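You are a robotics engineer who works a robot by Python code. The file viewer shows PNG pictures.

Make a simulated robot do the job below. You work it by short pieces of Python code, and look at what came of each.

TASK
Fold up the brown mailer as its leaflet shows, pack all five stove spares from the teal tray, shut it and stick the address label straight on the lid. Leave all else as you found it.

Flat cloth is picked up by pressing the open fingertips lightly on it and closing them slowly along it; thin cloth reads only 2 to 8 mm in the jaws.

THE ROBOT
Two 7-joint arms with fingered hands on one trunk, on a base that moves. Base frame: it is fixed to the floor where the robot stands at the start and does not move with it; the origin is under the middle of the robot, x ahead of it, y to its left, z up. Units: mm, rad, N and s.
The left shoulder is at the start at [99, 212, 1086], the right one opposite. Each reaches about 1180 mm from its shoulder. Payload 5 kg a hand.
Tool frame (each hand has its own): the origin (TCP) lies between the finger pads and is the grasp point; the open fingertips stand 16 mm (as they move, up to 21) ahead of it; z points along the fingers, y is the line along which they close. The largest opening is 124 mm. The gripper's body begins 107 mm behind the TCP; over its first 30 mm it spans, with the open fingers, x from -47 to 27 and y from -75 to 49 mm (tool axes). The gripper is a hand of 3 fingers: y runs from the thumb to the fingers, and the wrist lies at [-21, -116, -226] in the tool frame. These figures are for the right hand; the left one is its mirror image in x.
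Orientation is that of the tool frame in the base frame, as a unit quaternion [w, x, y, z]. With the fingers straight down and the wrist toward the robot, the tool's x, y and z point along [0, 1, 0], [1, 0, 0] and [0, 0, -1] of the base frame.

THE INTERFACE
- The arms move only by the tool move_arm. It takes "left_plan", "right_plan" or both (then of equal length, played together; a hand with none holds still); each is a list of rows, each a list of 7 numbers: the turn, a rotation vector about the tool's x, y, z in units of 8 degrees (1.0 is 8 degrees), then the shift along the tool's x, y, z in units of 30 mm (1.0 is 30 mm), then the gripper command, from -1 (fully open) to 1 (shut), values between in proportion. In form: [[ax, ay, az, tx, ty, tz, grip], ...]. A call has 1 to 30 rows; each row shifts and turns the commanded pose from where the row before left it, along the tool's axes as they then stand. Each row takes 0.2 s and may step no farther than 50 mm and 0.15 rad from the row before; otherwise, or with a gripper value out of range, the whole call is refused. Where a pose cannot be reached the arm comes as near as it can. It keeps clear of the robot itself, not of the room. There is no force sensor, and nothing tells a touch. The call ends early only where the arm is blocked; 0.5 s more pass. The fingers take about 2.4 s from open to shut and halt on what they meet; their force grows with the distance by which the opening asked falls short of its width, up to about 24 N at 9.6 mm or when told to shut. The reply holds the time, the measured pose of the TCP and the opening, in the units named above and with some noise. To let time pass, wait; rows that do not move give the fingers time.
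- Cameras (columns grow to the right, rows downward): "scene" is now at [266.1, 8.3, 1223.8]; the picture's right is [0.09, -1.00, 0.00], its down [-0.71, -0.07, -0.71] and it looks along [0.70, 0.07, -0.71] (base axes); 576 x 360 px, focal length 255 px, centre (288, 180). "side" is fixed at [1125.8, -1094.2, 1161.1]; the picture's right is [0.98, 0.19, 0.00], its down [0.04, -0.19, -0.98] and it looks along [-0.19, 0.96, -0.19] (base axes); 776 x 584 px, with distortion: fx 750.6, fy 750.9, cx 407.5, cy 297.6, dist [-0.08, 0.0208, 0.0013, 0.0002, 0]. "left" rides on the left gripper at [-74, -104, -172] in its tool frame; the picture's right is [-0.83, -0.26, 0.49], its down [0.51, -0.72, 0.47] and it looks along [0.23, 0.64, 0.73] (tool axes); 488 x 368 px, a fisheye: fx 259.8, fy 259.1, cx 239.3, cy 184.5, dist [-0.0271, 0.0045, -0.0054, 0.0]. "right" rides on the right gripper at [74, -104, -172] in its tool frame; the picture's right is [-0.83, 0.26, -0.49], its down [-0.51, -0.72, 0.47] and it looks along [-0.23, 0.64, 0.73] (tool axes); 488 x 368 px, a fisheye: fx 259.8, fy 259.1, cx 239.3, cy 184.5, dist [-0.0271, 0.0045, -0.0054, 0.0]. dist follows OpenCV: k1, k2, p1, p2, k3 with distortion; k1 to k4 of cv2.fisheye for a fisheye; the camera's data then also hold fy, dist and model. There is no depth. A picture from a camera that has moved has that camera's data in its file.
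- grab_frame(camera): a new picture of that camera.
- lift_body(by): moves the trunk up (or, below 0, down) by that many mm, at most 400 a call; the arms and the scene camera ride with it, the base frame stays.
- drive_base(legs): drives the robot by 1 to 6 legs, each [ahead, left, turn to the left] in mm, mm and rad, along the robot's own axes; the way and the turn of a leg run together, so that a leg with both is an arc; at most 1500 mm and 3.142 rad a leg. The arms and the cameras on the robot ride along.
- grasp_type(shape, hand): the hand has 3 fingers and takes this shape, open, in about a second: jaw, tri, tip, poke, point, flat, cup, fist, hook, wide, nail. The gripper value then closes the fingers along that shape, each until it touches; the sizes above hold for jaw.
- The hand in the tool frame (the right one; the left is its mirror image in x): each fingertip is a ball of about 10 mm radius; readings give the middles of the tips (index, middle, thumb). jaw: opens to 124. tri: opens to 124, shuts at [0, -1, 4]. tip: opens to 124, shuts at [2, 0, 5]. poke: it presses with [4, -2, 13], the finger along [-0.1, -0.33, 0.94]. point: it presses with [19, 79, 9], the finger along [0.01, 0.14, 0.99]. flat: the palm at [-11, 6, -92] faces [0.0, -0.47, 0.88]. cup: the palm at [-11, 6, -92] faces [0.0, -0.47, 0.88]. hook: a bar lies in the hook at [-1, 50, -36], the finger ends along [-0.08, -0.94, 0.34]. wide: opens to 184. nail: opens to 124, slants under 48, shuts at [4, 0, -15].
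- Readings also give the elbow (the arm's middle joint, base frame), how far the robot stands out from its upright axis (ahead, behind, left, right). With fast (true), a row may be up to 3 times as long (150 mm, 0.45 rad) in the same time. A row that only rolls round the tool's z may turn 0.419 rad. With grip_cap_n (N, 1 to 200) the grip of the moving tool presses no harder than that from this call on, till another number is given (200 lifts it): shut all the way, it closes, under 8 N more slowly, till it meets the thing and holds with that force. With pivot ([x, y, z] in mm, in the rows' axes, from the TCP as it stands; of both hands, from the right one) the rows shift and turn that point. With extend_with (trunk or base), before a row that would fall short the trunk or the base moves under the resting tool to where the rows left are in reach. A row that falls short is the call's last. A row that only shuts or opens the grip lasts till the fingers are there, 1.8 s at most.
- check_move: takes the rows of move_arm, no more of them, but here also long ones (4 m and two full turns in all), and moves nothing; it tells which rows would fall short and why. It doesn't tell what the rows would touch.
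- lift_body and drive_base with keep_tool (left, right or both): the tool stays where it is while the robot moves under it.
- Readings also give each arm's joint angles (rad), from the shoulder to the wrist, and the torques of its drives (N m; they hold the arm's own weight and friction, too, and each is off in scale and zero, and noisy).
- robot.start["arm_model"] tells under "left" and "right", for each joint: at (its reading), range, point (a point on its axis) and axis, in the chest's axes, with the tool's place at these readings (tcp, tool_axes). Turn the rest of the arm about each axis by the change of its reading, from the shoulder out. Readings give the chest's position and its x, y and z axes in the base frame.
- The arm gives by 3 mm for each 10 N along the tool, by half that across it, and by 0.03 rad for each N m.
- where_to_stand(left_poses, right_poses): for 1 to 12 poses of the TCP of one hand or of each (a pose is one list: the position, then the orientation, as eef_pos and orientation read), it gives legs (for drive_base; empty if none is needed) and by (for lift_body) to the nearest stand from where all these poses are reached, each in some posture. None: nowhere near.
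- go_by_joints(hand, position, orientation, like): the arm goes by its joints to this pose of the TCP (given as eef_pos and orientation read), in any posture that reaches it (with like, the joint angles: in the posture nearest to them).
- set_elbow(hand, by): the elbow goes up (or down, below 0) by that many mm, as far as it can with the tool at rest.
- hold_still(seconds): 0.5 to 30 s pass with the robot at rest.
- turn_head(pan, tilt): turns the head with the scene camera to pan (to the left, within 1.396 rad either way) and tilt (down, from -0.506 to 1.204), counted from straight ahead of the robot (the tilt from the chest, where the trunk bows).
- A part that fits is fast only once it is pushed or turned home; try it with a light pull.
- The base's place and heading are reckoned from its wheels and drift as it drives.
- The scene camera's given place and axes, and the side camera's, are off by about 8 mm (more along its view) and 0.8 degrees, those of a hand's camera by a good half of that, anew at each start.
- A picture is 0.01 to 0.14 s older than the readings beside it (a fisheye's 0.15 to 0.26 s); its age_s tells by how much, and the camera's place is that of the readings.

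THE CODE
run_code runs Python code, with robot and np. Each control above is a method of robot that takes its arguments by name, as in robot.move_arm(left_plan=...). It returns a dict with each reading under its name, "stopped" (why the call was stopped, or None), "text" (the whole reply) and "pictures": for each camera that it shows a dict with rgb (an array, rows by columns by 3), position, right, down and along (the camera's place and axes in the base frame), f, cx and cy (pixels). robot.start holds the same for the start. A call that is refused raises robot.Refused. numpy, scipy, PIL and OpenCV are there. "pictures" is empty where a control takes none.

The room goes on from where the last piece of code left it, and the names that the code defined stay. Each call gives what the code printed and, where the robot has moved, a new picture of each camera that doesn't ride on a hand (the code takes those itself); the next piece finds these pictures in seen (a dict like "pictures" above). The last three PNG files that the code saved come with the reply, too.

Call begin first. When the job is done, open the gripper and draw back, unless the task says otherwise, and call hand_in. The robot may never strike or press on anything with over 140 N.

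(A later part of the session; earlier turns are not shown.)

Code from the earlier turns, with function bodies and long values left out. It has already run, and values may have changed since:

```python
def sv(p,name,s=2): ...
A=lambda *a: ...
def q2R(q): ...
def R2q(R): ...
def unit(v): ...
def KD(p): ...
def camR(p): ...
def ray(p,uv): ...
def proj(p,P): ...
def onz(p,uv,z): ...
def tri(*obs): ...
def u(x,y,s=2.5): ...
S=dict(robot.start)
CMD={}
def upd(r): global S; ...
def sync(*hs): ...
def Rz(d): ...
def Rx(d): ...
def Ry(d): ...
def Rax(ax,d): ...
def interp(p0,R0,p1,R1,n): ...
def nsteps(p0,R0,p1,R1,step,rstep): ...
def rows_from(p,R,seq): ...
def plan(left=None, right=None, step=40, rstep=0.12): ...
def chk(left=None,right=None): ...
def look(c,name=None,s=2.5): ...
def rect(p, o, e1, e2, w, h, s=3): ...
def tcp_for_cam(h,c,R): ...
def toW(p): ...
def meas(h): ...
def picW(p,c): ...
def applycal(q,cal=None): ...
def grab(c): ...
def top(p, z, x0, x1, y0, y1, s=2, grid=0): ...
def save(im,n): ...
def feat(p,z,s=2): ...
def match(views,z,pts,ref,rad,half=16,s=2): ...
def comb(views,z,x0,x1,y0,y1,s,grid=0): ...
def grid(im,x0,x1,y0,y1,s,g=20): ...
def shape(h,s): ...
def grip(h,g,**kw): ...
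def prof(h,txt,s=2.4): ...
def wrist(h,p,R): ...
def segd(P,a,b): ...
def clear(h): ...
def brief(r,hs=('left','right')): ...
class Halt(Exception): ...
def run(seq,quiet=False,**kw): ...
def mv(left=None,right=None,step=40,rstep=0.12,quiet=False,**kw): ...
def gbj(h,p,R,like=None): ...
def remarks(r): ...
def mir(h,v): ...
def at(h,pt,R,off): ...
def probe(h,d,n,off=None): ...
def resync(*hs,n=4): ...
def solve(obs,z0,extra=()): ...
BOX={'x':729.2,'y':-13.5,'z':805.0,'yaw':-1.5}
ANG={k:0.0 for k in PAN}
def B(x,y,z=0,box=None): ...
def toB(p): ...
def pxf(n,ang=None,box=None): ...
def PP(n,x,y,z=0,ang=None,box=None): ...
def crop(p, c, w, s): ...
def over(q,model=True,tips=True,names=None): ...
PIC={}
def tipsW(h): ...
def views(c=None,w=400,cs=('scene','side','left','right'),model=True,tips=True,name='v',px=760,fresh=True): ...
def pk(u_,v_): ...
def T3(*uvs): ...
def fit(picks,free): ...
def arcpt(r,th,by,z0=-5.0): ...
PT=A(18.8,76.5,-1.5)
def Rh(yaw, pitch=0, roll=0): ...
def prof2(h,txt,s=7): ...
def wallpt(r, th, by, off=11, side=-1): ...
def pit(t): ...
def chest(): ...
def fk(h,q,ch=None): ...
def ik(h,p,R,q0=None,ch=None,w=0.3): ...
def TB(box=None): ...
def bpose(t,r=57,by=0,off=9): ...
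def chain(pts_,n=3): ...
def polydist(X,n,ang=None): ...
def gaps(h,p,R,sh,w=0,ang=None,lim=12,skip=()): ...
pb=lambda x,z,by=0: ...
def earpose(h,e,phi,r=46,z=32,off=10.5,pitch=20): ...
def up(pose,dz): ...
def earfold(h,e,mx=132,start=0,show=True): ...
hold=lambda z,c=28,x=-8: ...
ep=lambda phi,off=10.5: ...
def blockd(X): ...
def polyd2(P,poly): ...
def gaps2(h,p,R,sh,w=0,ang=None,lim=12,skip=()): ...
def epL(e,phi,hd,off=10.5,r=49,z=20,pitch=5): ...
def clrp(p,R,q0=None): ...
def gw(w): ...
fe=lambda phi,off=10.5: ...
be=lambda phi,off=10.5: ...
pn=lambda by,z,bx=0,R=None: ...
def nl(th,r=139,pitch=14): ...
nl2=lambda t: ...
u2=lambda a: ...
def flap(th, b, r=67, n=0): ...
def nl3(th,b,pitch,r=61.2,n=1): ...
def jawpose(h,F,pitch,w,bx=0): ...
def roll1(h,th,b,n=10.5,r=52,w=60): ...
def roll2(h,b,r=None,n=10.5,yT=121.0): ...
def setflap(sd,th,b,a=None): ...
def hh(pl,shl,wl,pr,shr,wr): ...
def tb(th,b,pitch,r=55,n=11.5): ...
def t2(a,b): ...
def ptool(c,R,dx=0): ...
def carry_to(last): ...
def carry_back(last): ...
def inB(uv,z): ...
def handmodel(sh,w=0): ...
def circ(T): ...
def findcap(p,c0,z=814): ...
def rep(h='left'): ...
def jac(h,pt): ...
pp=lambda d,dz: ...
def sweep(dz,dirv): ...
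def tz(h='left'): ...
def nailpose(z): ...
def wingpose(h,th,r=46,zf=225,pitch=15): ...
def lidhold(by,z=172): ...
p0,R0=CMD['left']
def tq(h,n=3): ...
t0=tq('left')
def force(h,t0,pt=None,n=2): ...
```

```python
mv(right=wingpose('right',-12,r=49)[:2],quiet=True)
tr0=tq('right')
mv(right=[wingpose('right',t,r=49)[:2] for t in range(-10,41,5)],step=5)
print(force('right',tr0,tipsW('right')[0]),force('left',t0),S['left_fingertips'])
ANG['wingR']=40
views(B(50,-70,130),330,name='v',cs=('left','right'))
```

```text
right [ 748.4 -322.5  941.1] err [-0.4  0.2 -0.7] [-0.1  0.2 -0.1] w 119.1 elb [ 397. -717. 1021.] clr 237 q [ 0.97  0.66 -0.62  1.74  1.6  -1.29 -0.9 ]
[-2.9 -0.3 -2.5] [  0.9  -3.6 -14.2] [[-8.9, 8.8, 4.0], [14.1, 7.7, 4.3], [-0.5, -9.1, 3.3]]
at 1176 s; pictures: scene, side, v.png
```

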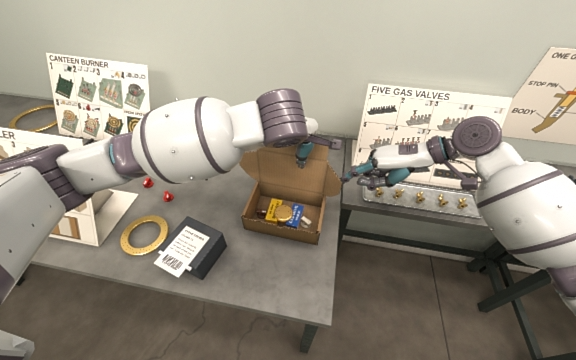

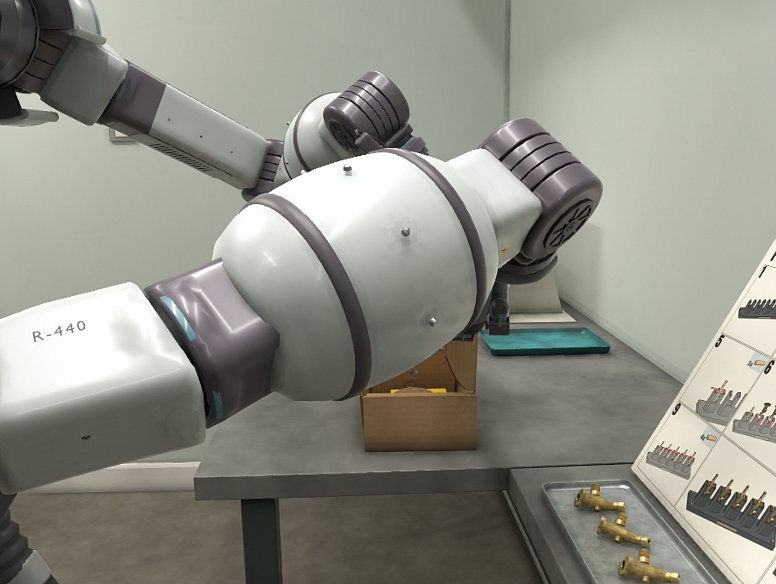

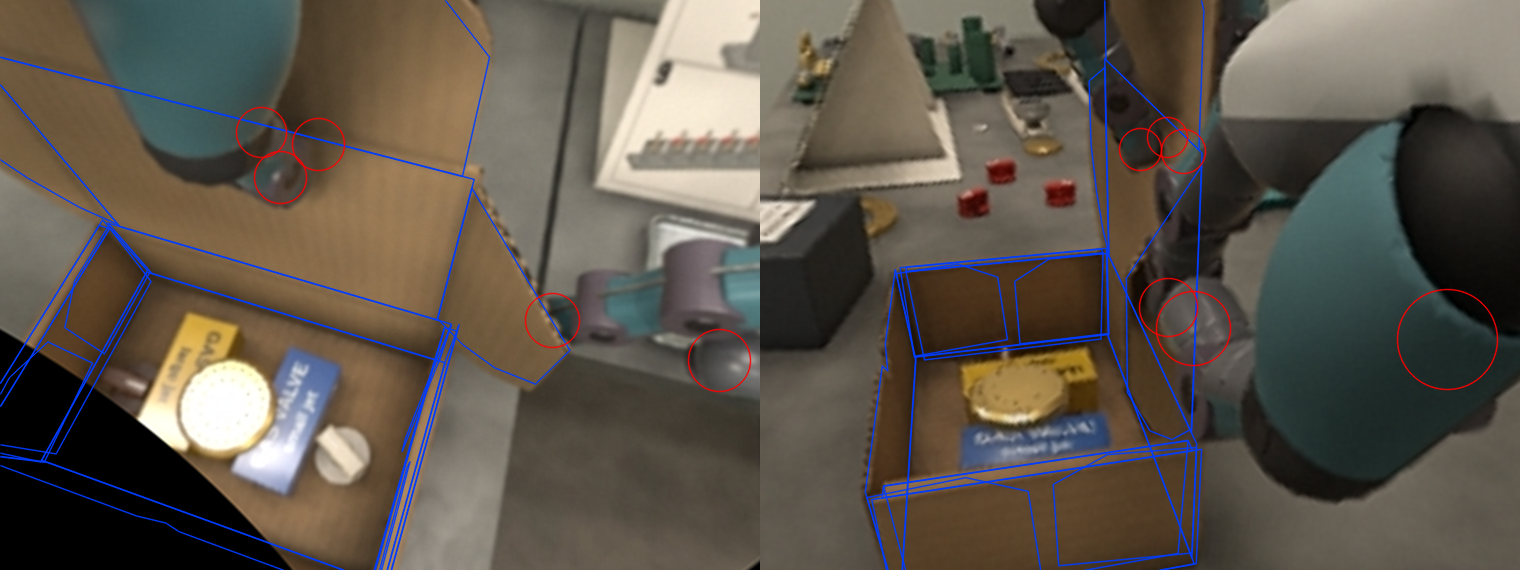

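```python
mv(right=[wingpose('right',t,r=48)[:2] for t in range(45,116,5)],step=6)
print(force('right',tr0,tipsW('right')[0]),force('left',t0),S['left_fingertips'],S['right_fingertips'])
ANG['wingR']=115
views(B(50,-70,130),330,name='v0',cs=('left','right'))
mv(right=[wingpose('right',t,r=48)[:2] for t in range(105,44,-10)],step=8)
ANG['wingR']=76
views(B(50,-70,130),330,name='v',cs=('left','right'))
```

```text
right [ 684.5 -267.2  941.3] err [-2.5  1.  -0.5] [ 0.2 -0.1  0.1] w 0.0 elb [ 333. -732.  983.] clr 292 q [ 0.78  0.7  -0.62  2.12  1.05 -1.06 -0.19]
[-6.8 -0.7 -6.5] [ -0.8  -3.6 -13.9] [[-8.9, 8.8, 4.0], [14.1, 7.7, 4.3], [-1.3, -9.9, 2.9]] [[19.7, 77.6, -0.2], [-14.4, -9.0, -69.1], [23.4, 36.6, -32.1]]
right [ 744.9 -318.1  941.6] err [-0.3  1.9 -0.2] [ 0.3 -0.1 -0.2] w 119.3 elb [ 397. -723. 1020.] clr 240 q [ 0.96  0.68 -0.63  1.75  1.61 -1.26 -0.89]
at 1187 s; pictures: scene, side, v0.png, v.png
```

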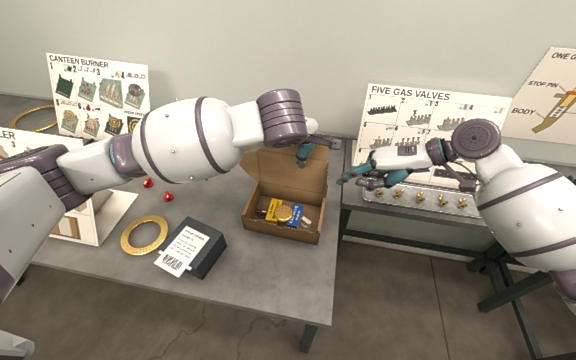

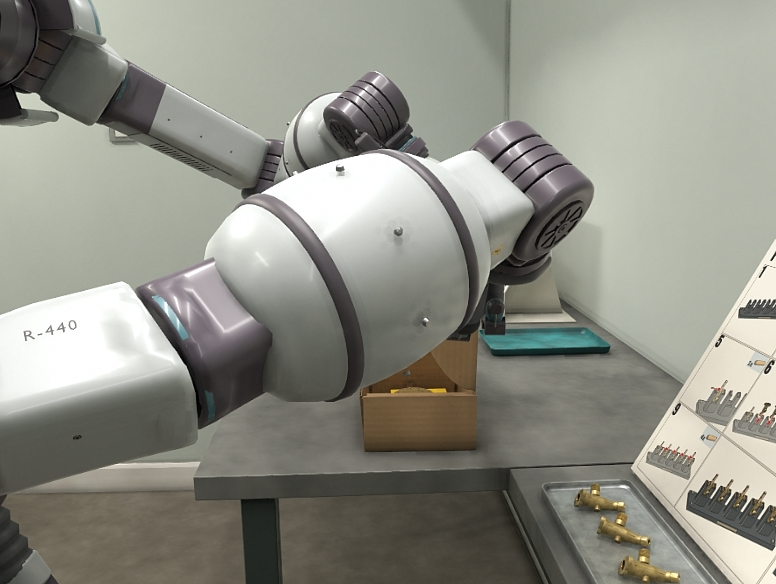

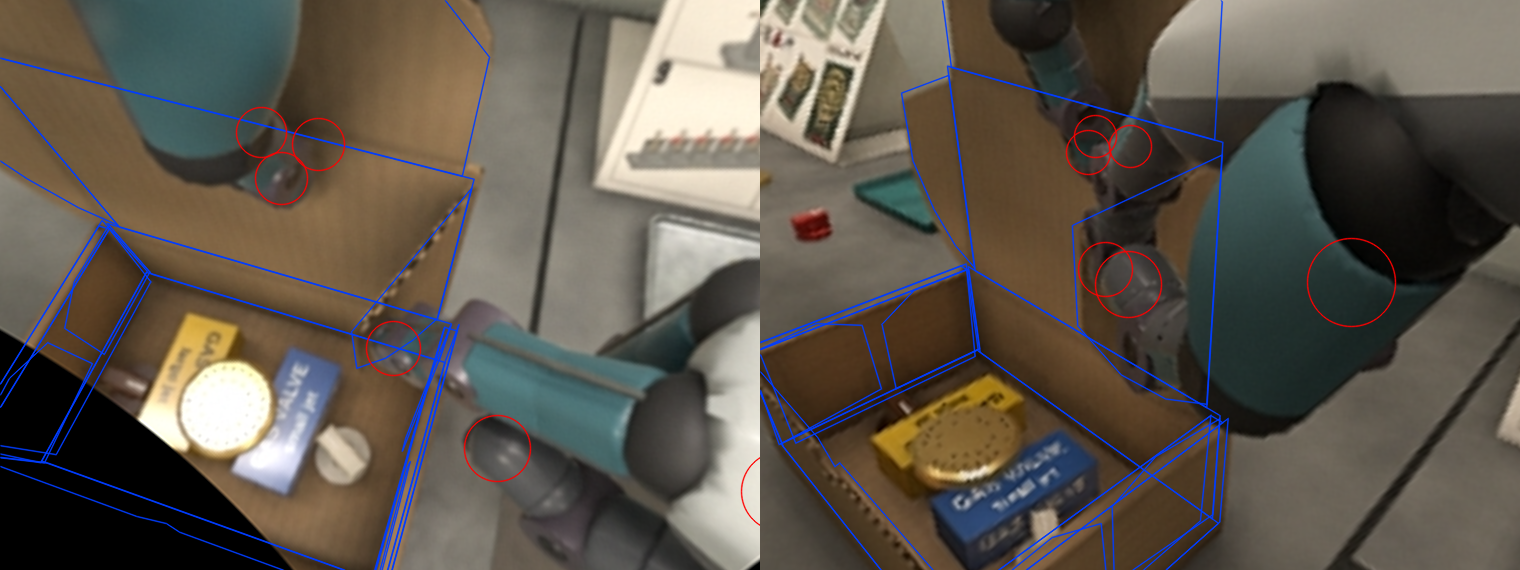

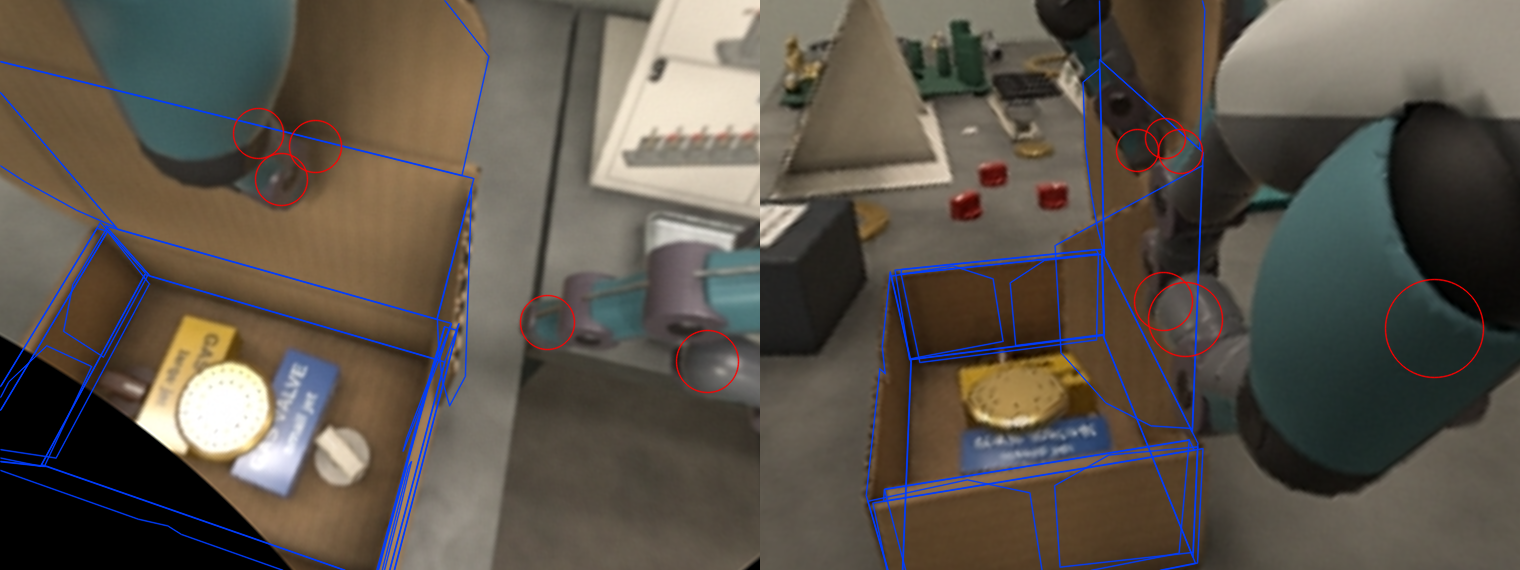

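```python
ANG['wingR']=80
mv(left=(B(68,-28,183),None),step=4,quiet=True)
grip('left',gw(40)); upd(robot.hold_still(seconds=0.5))
mv(left=(B(68,-28,300),None),quiet=True)
HR=(B(68,28,183),Rh(BOX['yaw'],4))
q=None
for th in (-16,0,30,60,90,115):
    p,R,a=wingpose('left',th,r=48); a['wingL']=max(th,0); cl,er,q=clrp(p,R,q)
    print(th,p.round(0),gaps2('left',p,R,'point',0,a),'hh',hh((p,R),'point',0,HR,'jaw',3),cl,er,q)
p,R,_=wingpose('left',-16,r=48)
r=chk(left=[(A(720,90,1110),Rh(-40,8)),(p+A(0,20,120),R),(p,R)])
```

```text
-16 [797. 108. 942.] {} hh 85 101 0.0 [ 0.94  0.68 -0.24  1.37  1.65 -1.7  -1.3 ]
0 [784. 113. 942.] {'index/wingL': 1} hh 90 95 0.0 [ 0.91  0.7  -0.22  1.41  1.66 -1.7  -1.29]
30 [756. 112. 942.] {'index/wingL': 2} hh 92 91 0.0 [ 0.82  0.73 -0.17  1.51  1.68 -1.66 -1.23]
60 [732. 100. 942.] {'index/wingL': 3} hh 88 99 0.0 [ 0.74  0.75 -0.14  1.62  1.67 -1.62 -1.17]
90 [704.  79. 942.] {'index/wingL': 4} hh 72 123 0.0 [ 0.57  0.75 -0.04  1.82  1.59 -1.46 -0.96]
115 [685.  55. 942.] {'index/wingL': 4} hh 54 166 0.0 [ 0.44  0.72  0.04  2.    1.41 -1.33 -0.71]
every row is in reach
left fingertips at the last pose, as now bent (base frame): [[1015.0, 50.0, 945.0], [1039.0, 55.0, 947.0], [1011.0, 109.0, 932.0]]
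at 1191 s; pictures: scene, side
```

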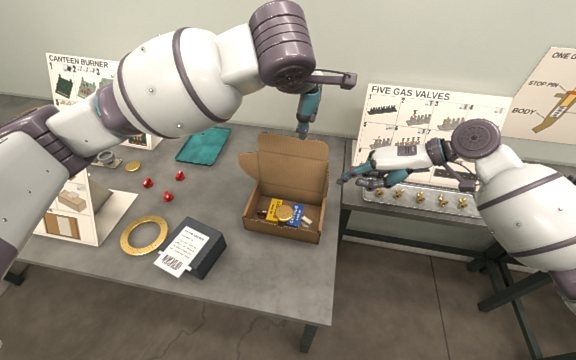

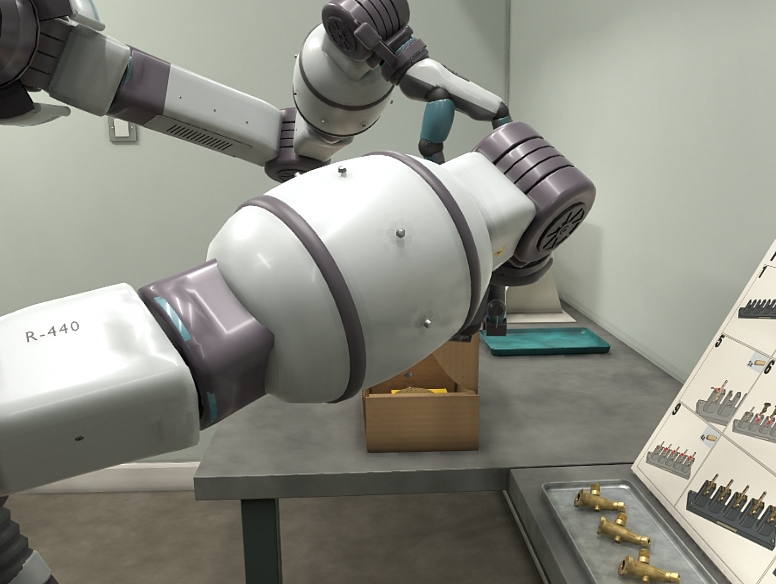

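```python
def wingposeL(th,r=48,zf=227,pitch=5):
    a=dict(ANG); a['wingL']=th
    off=np.interp(th,[0,60,90],[11.5,12,12.5])
    R=Rh(-np.interp(th,[0,70,125],[76,72,52])+BOX['yaw'],pitch); return at('left',PP('wingL',zf,97+r,-off,a),R,PT),R,a
q=None
for th in (-16,0,30,60,90,115):
    p,R,a=wingposeL(th); a['wingL']=max(th,0); cl,er,q=clrp(p,R,q)
    print(th,p.round(0),gaps2('left',p,R,'point',0,a),'hh',hh((p,R),'point',0,HR,'jaw',3),cl,er,q)
p,R,_=wingposeL(-16)
mv(left=[(A(740,60,1110),Rh(-35,5))])
shape('left','point')
mv(left=[(p+A(0,10,110),R)])
mv(left=[(p+A(0,5,50),R)])
```

```text
-16 [778. 112. 957.] {} hh 84 112 0.0 [ 0.9   0.85 -0.36  1.61  1.59 -1.47 -0.98]
0 [765. 117. 957.] {'index/wingL': 1} hh 89 111 0.0 [ 0.87  0.88 -0.34  1.64  1.6  -1.46 -0.98]
30 [738. 117. 957.] {'index/wingL': 2} hh 92 118 0.0 [ 0.78  0.92 -0.3   1.73  1.61 -1.42 -0.93]
60 [713. 103. 957.] {'index/wingL': 2} hh 86 132 0.0 [ 0.72  0.95 -0.27  1.82  1.6  -1.37 -0.86]
90 [691.  80. 957.] {'index/wingL': 3} hh 67 160 0.0 [ 0.62  0.97 -0.23  1.96  1.51 -1.27 -0.66]
115 [678.  55. 957.] {'index/wingL': 3} hh 47 191 0.0 [ 0.55  0.97 -0.21  2.07  1.36 -1.21 -0.43]
left [ 742.4   58.3 1110.1] err [ 2.4 -1.7  0.1] [ 0.1 -0.1  0.2] w 40.2 elb [ 308.  426. 1230.] clr 266 q [ 1.3   1.24 -0.83  2.08  1.36 -1.07  0.17]
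left [ 777.8  121.9 1068.8] err [-0.2 -0.4  2. ] [-0.1 -0.  -0.2] w 119.1 elb [ 356.  394. 1198.] clr 188 q [ 1.29  1.1  -0.81  1.64  1.89 -1.33 -0.93]
left [ 779.   118.2 1009.4] err [1.  0.9 2.6] [-0.1 -0.  -0.2] w 119.1 elb [ 349.  394. 1181.] clr 154 q [ 1.23  1.09 -0.84  1.63  1.88 -1.25 -0.98]
at 1197 s; pictures: scene, side
```

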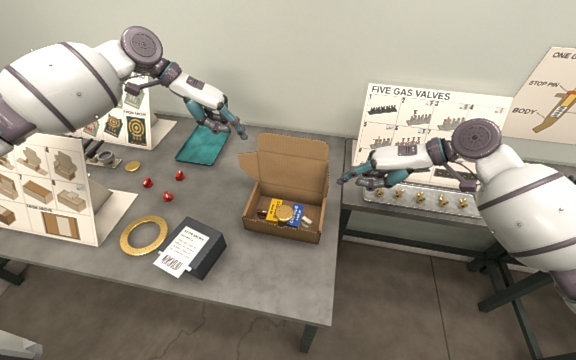

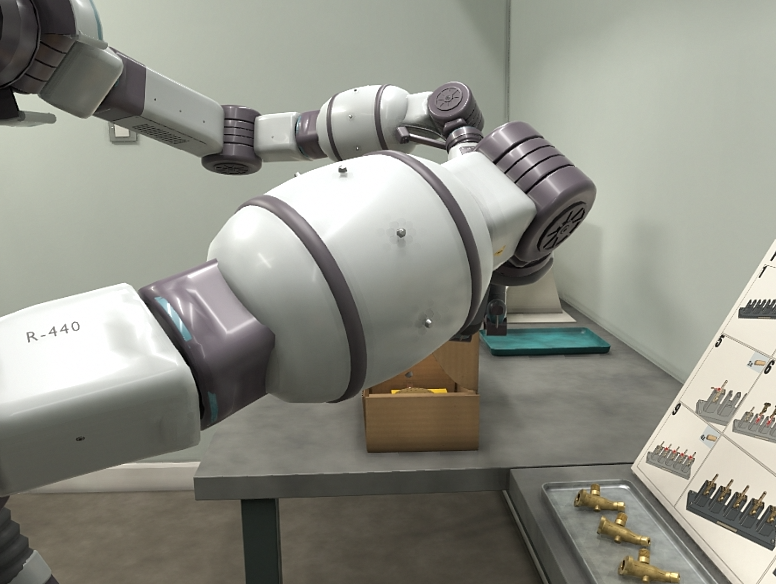

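```python
mv(right=[(A(730,-350,1000),None),(A(720,-330,1110),Rh(60,8))])
shape('right','jaw')
mv(right=[(A(745,-200,1115),Rh(20,4),gw(44)),(B(68,20,305),HR[1])])
resync('left','right',n=2)
views(B(30,0,130),440,name='v')
```

```text
right [ 719.1 -329.2 1108.7] err [-0.9  0.8 -1.3] [-0.   0.2 -0.1] w 119.3 elb [ 421. -765. 1100.] clr 342 q [ 1.16  0.79 -0.62  2.1   1.32 -1.33 -0.06]
right [ 754.6  -85.5 1108.9] err [-1.3  0.6 -1.1] [-0.2  0.2  0.1] w 43.6 elb [ 579. -498. 1123.] clr 367 q [ 1.45  0.19 -1.08  1.92  0.48 -1.92  1.2 ]
resync left [0.6 0.2 2. ]
resync right [-1.3  1.  -1.3]
at 1204 s; pictures: scene, side, v.png
```

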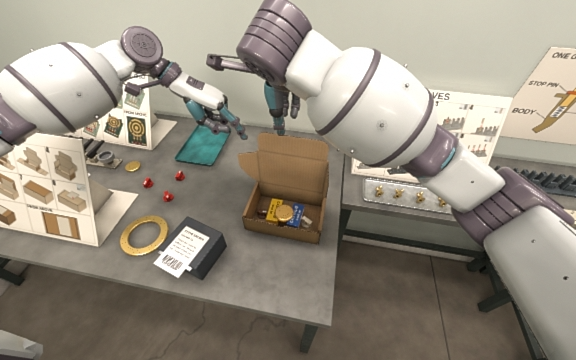

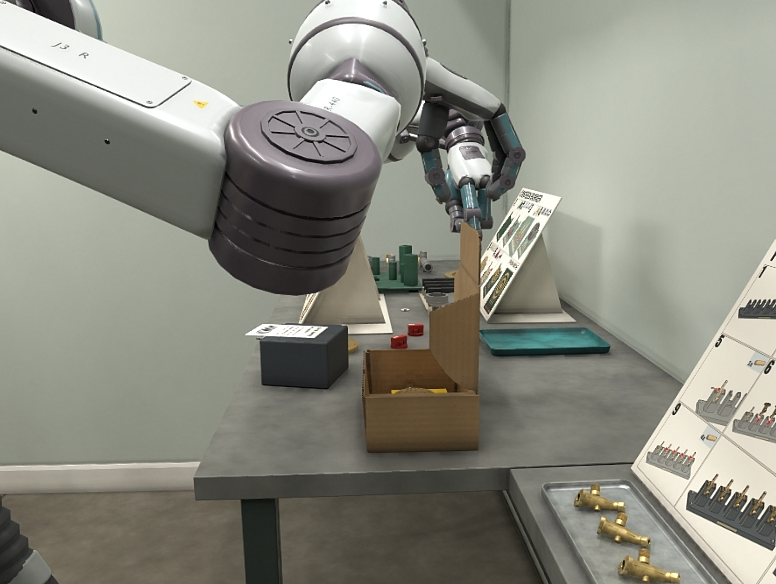

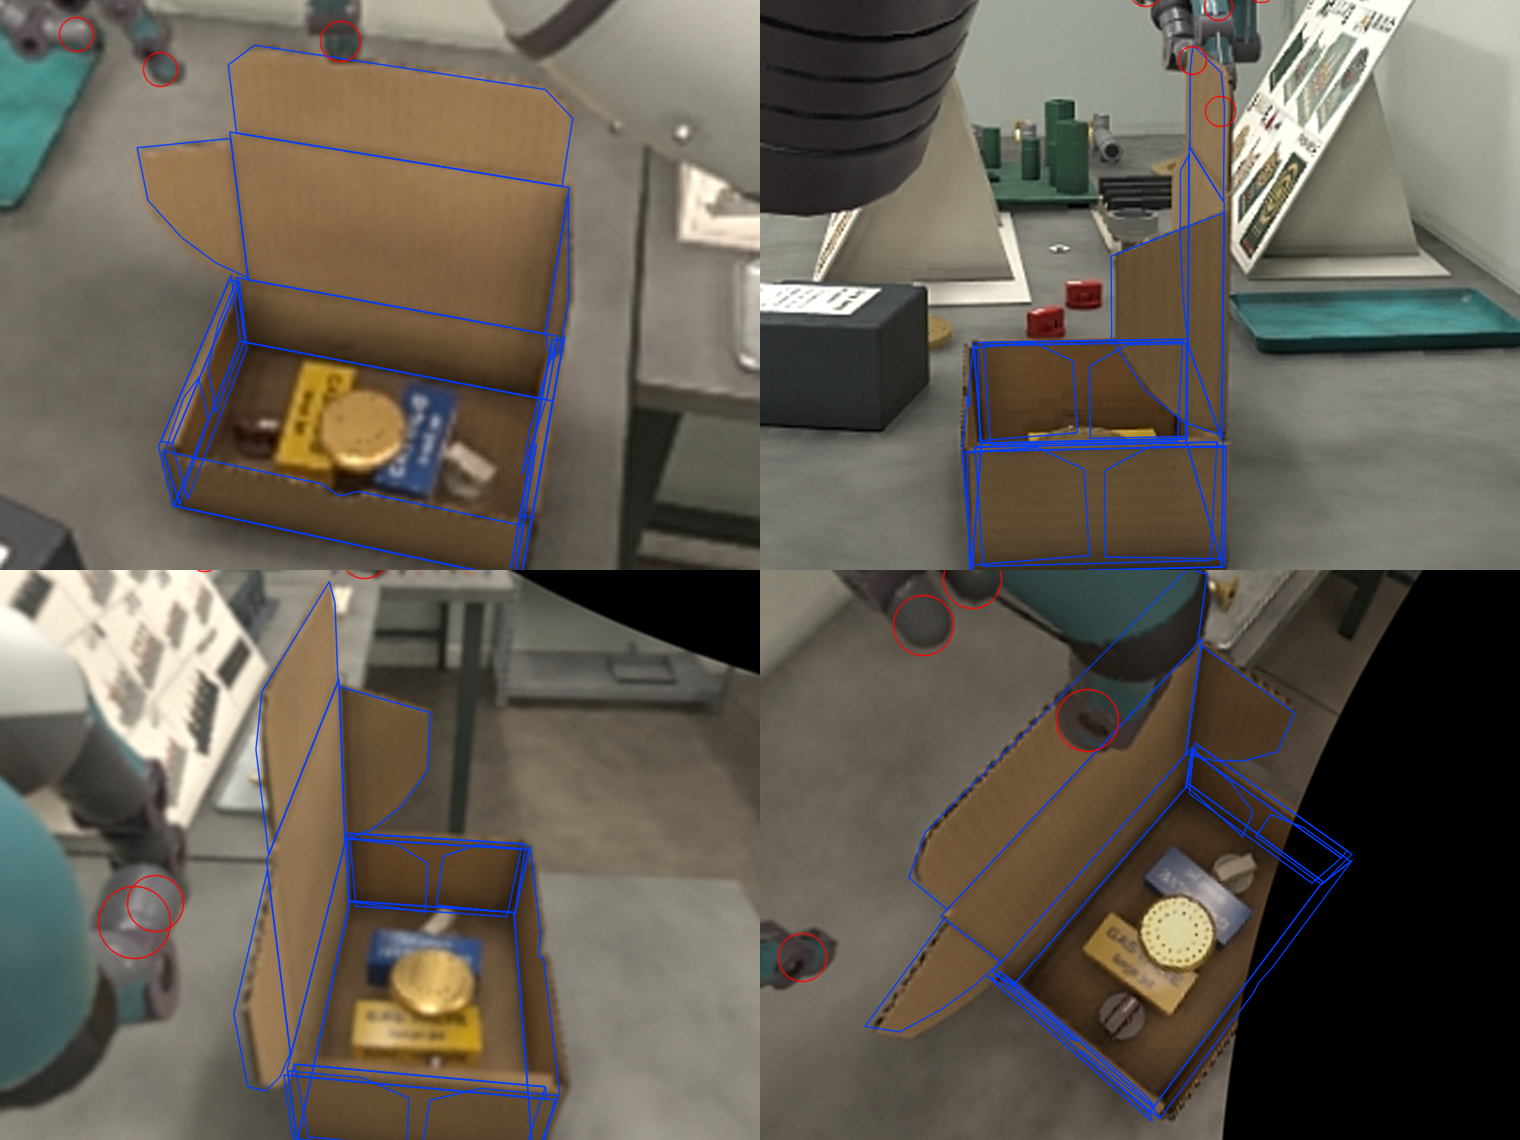

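```python
BOX.update(yaw=2.0,y=-108,x=688)
HR=(B(67.5,24,183),Rh(BOX['yaw'],4))
mv(right=[(B(67.5,24,290),HR[1]),HR],step=20); resync('right',n=2); mv(right=HR,quiet=True)
grip('right',gw(12),grip_cap_n=200); grip('right',1.0); upd(robot.hold_still(seconds=0.5)); print(S['right_gripper_width'],S['right_fingertips'])
t0=tq('right')
mv(right=(HR[0]+A(0,0,-9),None),step=3,quiet=True); print(force('right',t0),(meas('right')[0]-CMD['right'][0]).round(1))
mv(left=wingposeL(-14)[:2],step=15)
views(B(50,70,130),330,name='v',cs=('left','right'))
```

```text
right [755.1 -80.6 989.9] err [0.5 1.1 1.9] [0.2 0.1 0. ] w 43.6 elb [ 554. -529. 1084.] clr 325 q [ 1.36  0.25 -1.24  1.89  0.4  -1.72  1.27]
resync right [2.  1.2 0.2]
0.0 [[9.0, 7.2, 5.6], [-15.6, 7.0, 5.5], [0.3, -9.7, 2.7]]
[ -0.4   0.5 -16.6] [ 0.4 -0.3  7.8]
left [769.7 112.3 955.3] err [-0.2 -1.8 -1.5] [ 0.2 -0.  -0. ] w 119.1 elb [ 335.  396. 1164.] clr 127 q [ 1.14  1.09 -0.85  1.64  1.84 -1.16 -1.  ]
at 1216 s; pictures: scene, side, v.png
```

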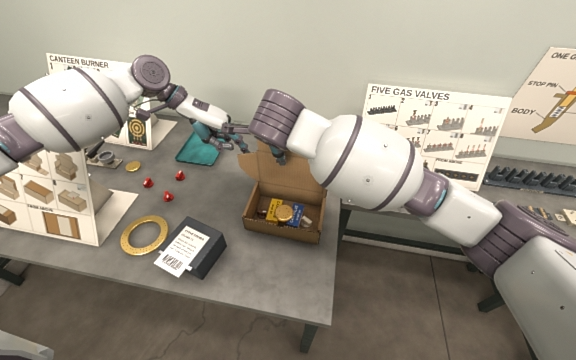

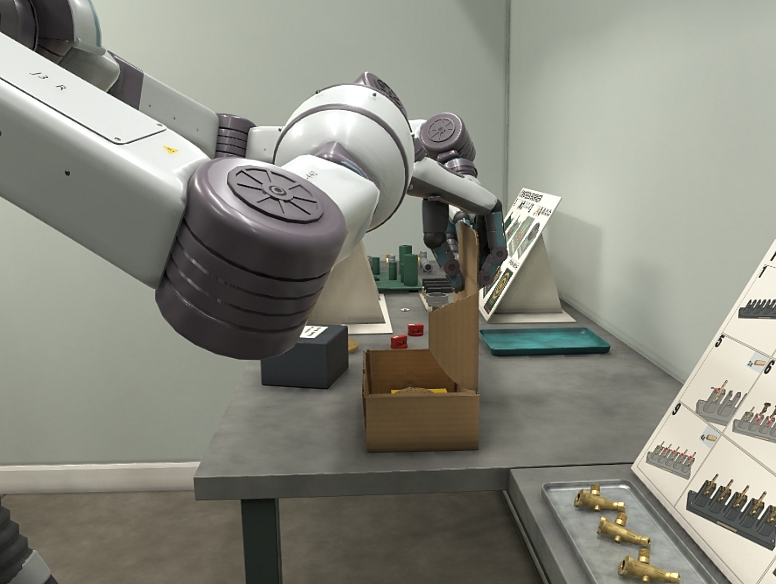

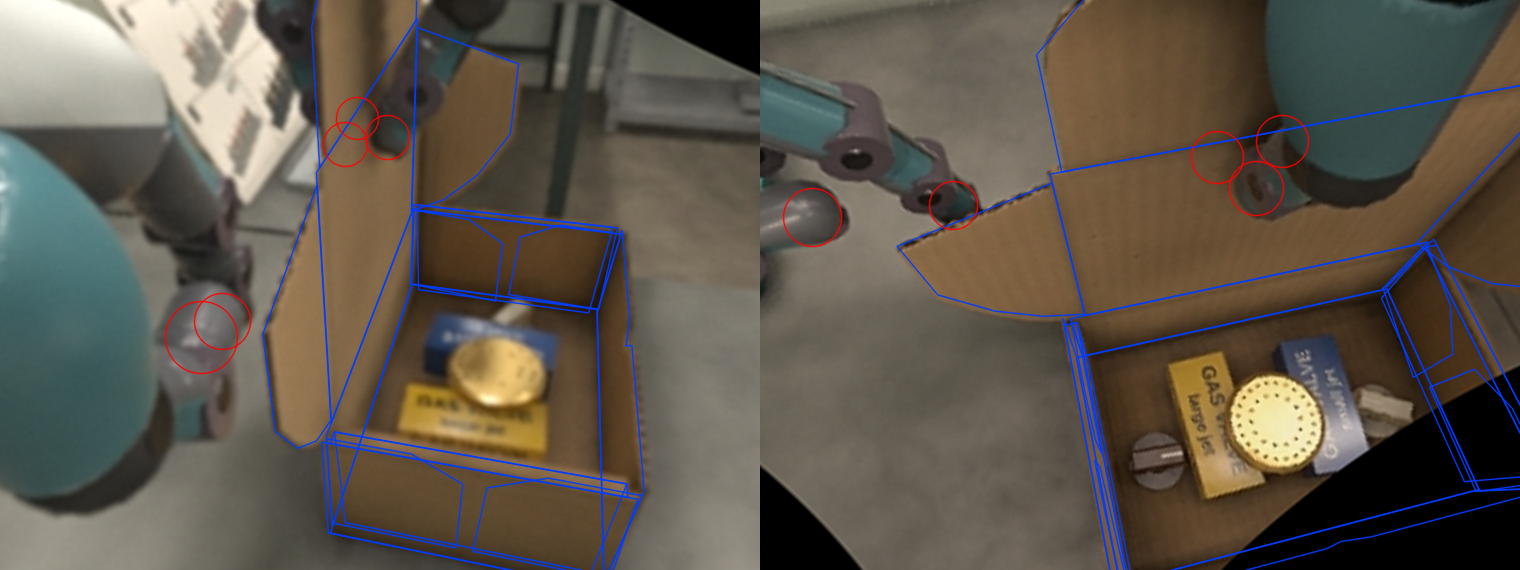

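```python
mv(left=[wingposeL(t)[:2] for t in range(-10,46,5)],step=5)
ANG['wingL']=45
views(B(50,70,130),330,name='f1',cs=('left','right'))
print(S['right_fingertips'])
T=S['right_fingertips']
if abs(T[0][1]-T[1][1])<3:
    mv(left=[wingposeL(t)[:2] for t in range(50,116,5)],step=6)
    ANG['wingL']=115
    views(B(50,70,130),330,name='v0',cs=('left','right'))
    mv(left=[wingposeL(t)[:2] for t in range(105,44,-10)],step=8)
    ANG['wingL']=80
    views(B(50,70,130),330,name='v',cs=('left','right'))
```

```text
left [718.9 111.  956.6] err [ 0.8  0.2 -0.2] [ 0.6 -0.1  0. ] w 0.0 elb [ 289.  422. 1191.] clr 143 q [ 1.07  1.22 -0.86  1.8   1.85 -1.04 -0.91]
[[10.9, 5.7, 4.7], [-15.4, 6.9, 4.1], [0.8, -11.1, 3.0]]
left [673.2  52.3 954.4] err [ 0.  -0.8 -2.4] [ 0.4 -0.2  0.2] w 0.0 elb [ 255.  437. 1212.] clr 202 q [ 1.    1.3  -0.9   2.09  1.48 -0.79 -0.3 ]
left [718.2 110.2 956.9] err [ 0.1 -0.6  0.1] [ 0.1 -0.3  0. ] w 119.2 elb [ 289.  423. 1191.] clr 142 q [ 1.08  1.22 -0.87  1.8   1.86 -1.03 -0.92]
at 1226 s; pictures: scene, side, f1.png, v0.png, v.png
```

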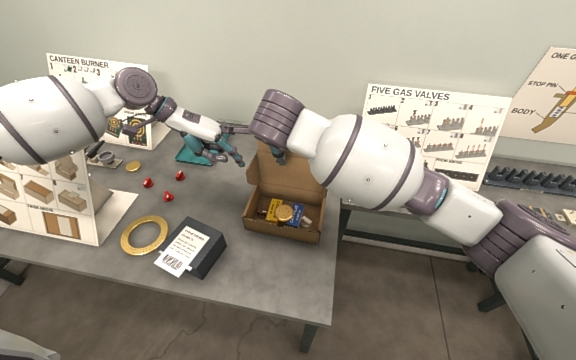

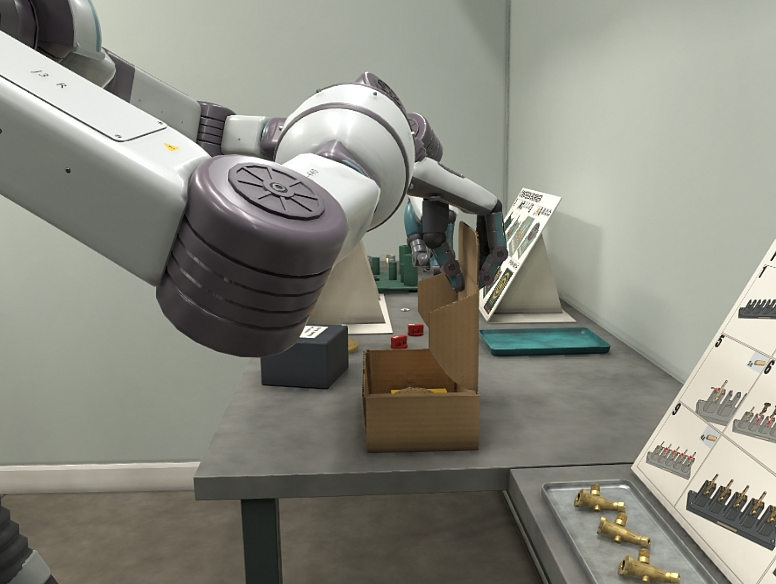

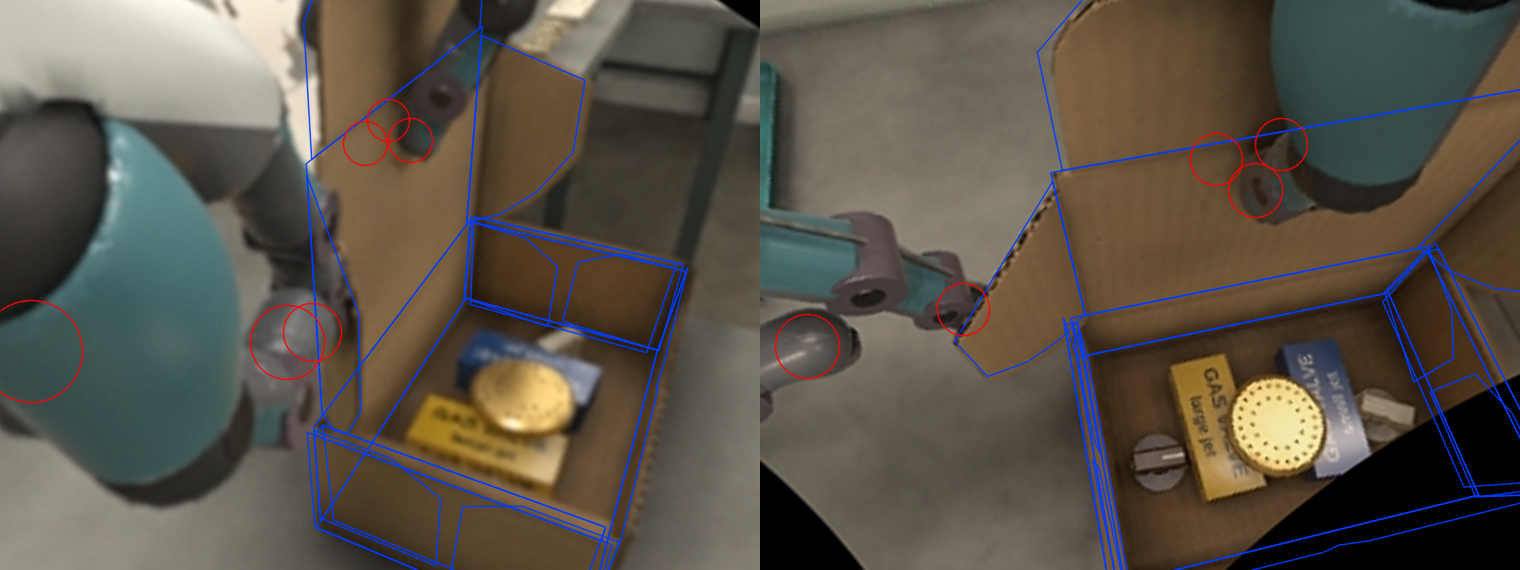

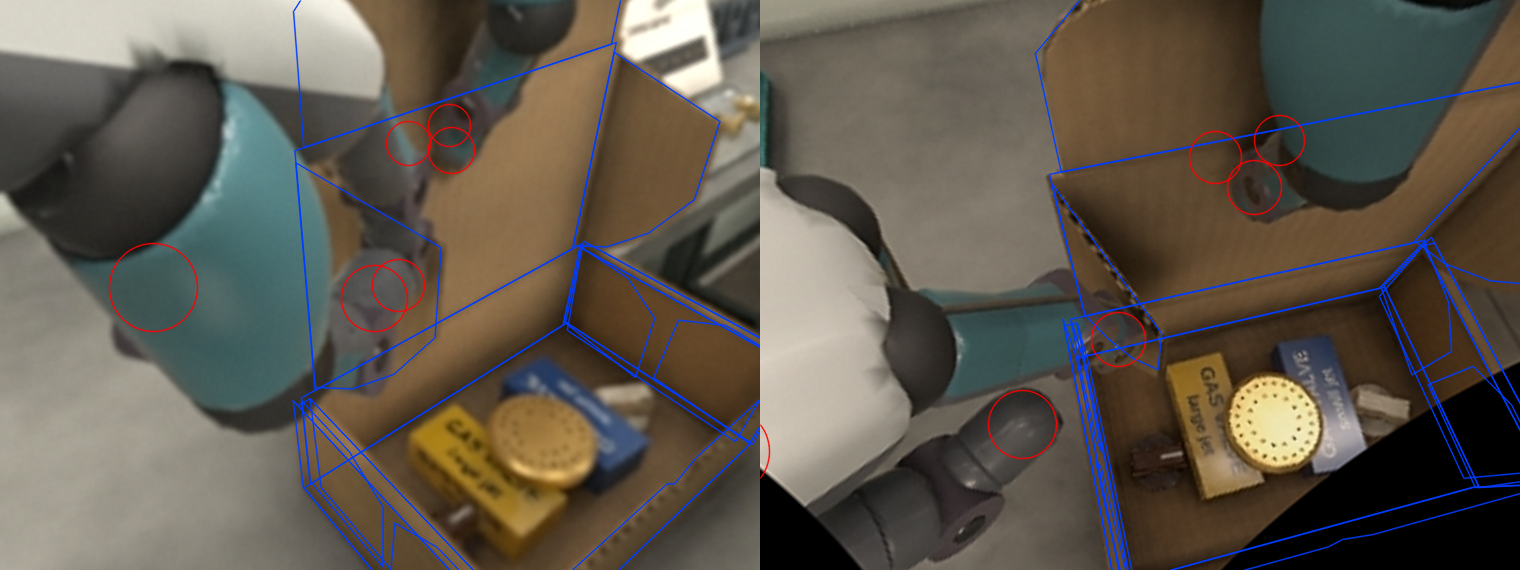

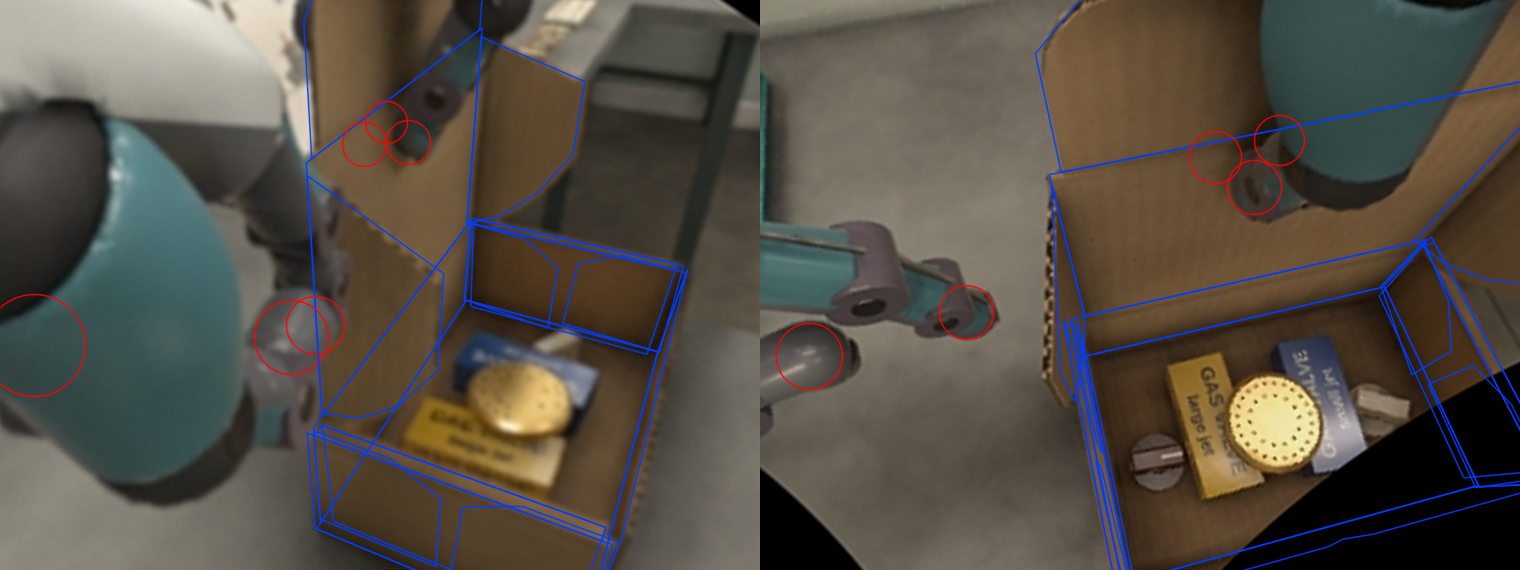

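```python
mv(left=[wingposeL(t)[:2] for t in list(range(55,116,10))+[120,125]],step=7)
mv(left=[wingposeL(t)[:2] for t in range(115,44,-10)],step=8)
ANG['wingL']=83
views(B(50,70,130),330,name='v',cs=('left','right'))
p=PIC['right']; save(top(p,805+171,660,790,-50,40,s=6,grid=10),'t')
print(PP('wingL',238,157),PP('wingL',238,97))
```

```text
left [671.2  41.3 955.4] err [-0.  -1.4 -1.4] [ 0.3 -0.   0.1] w 119.2 elb [ 257.  438. 1212.] clr 213 q [ 1.01  1.3  -0.91  2.12  1.38 -0.78 -0.16]
left [717.4 109.8 955.4] err [-0.7 -1.  -1.4] [ 0.  -0.   0.4] w 0.0 elb [ 293.  423. 1190.] clr 141 q [ 1.08  1.22 -0.87  1.8   1.86 -1.03 -0.92]
[691.802  -3.491 976.   ] [751.574  -8.721 976.   ]
at 1233 s; pictures: scene, side, v.png, t.png
```

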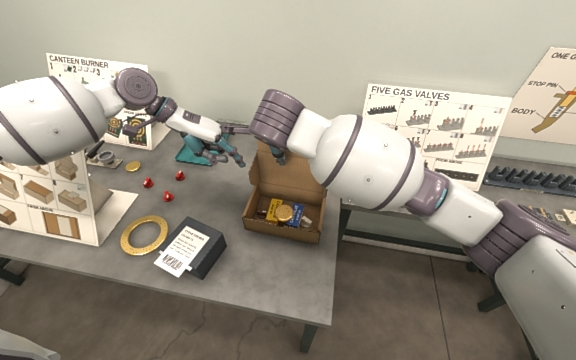

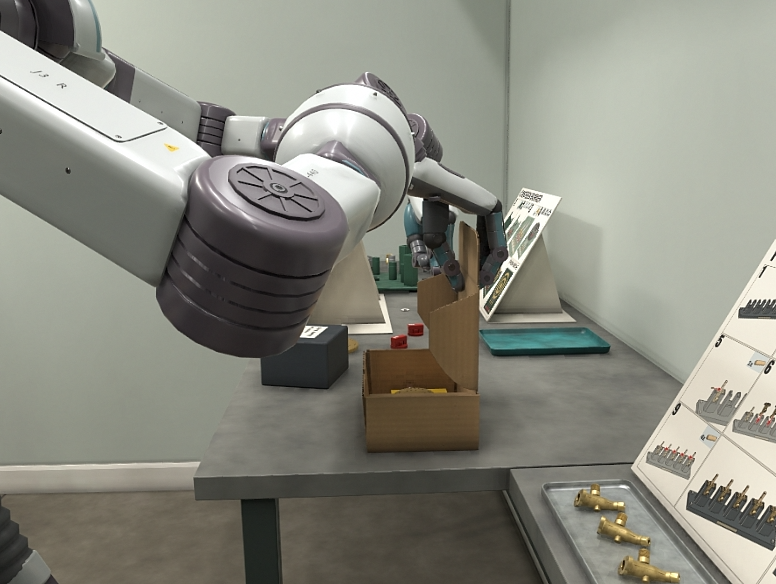

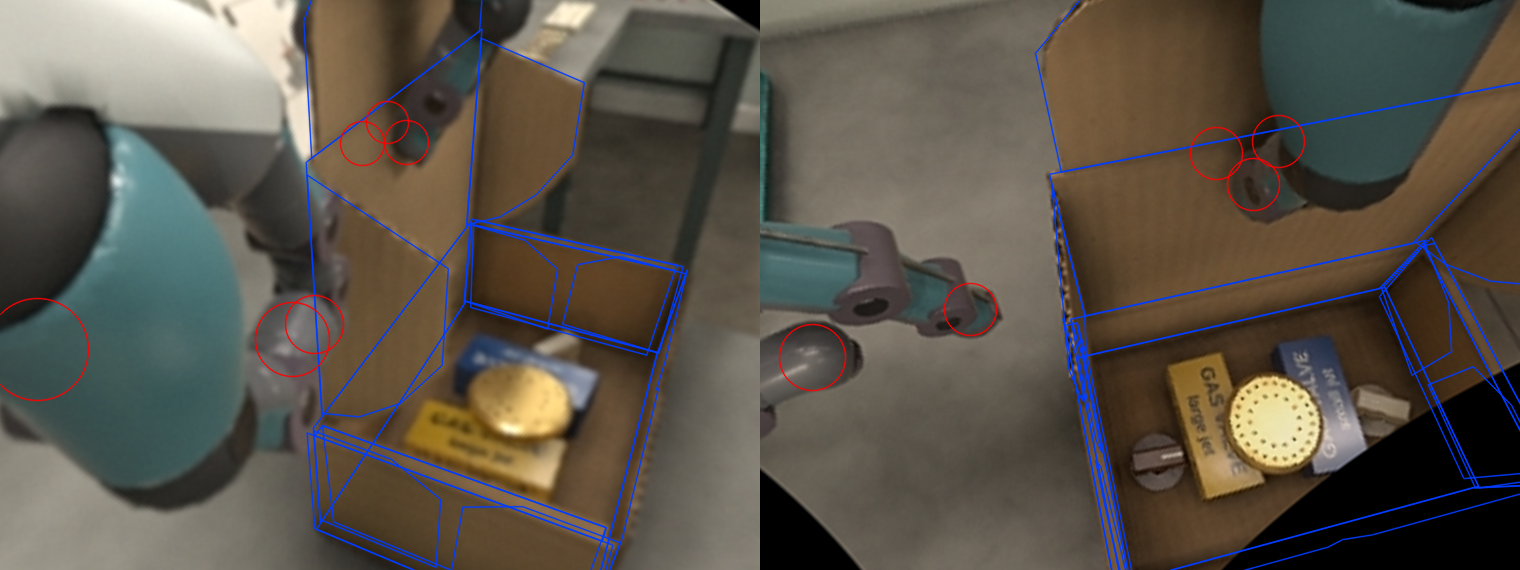

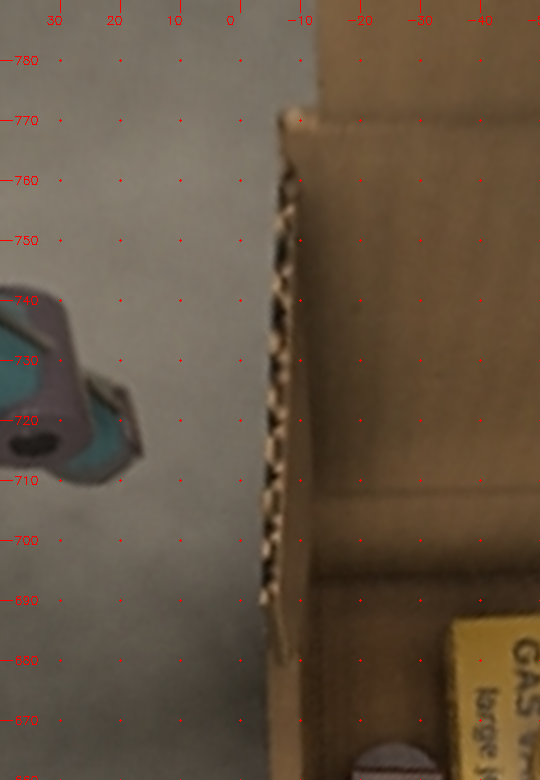

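```python
ANG['wingL']=85
def tuckpose(th,by=0,r=45,al=0):
    a=dict(ANG); a['tuck']=th; a['lid']=al
    R=Rh(BOX['yaw'],al+np.interp(th,[0,55,100],[4,59,86]))
    return at('right',PP('tuck',263+r,by,0,a),R,(0,0,4.5)),R,a
mv(left=(A(720,130,1010),Rh(-70,5)))
mv(right=(HR[0],None),step=4,quiet=True); grip('right',gw(24)); upd(robot.hold_still(seconds=0.5))
mv(right=tuckpose(0)[:2],step=20)
q=S['right_joint angles']
for th in (0,20,40,60,80,100):
    p,R,a=tuckpose(th); q,er,el=ik('right',p,R,q)
    print(th,p.round(0),wrist('right',p,R).round(0),gaps2('right',p,R,'jaw',3,a,lim=25,skip=('tuck',)),round(er,1),q.round(2),el.round(0))
r=chk(right=[tuckpose(t)[:2] for t in range(10,101,10)])
```

```text
left [ 719.3  129.2 1008.9] err [-0.7 -0.8 -1.1] [0.2 0.1 0.2] w 0.0 elb [ 285.  429. 1210.] clr 171 q [ 1.12  1.25 -0.82  1.81  1.89 -1.1  -0.87]
right [ 754.8 -106.4 1050.8] err [ 0.1 -0.7  0.3] [-0.1 -0.3  0. ] w 24.7 elb [ 563. -542. 1112.] clr 333 q [ 1.42  0.28 -1.17  1.96  0.47 -1.8   1.24]
0 [ 755. -106. 1050.] [ 624. -131. 1268.] {} 0.0 [ 1.57  0.33 -1.33  1.96  0.6  -1.72  1.38] [ 586. -563. 1174.]
20 [ 738. -106. 1047.] [ 541. -134. 1207.] {} 0.0 [ 1.65  0.36 -1.59  2.12  0.25 -1.72  1.62] [ 590. -575. 1202.]
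40 [ 723. -107. 1039.] [ 483. -136. 1121.] {} 0.0 [ 1.31  0.36 -1.51  2.16 -0.41 -1.73  1.42] [ 529. -573. 1063.]
60 [ 712. -107. 1026.] [ 459. -137. 1029.] {} 0.0 [ 1.26  0.36 -1.67  2.09 -0.84 -1.71  1.52] [ 511. -577. 1039.]
80 [ 706. -107. 1010.] [ 458. -137.  961.] {} 0.0 [ 1.22  0.36 -1.74  1.99 -1.11 -1.71  1.61] [ 498. -574. 1022.]
100 [ 706. -107.  993.] [ 474. -137.  894.] {} 0.0 [ 1.17  0.34 -1.77  1.84 -1.36 -1.71  1.71] [ 483. -566. 1001.]
every row is in reach
right fingertips at the last pose, as now bent (base frame): [[977.0, -138.0, 1015.0], [983.0, -162.0, 1014.0], [975.0, -147.0, 971.0]]
at 1238 s; pictures: scene, side
```

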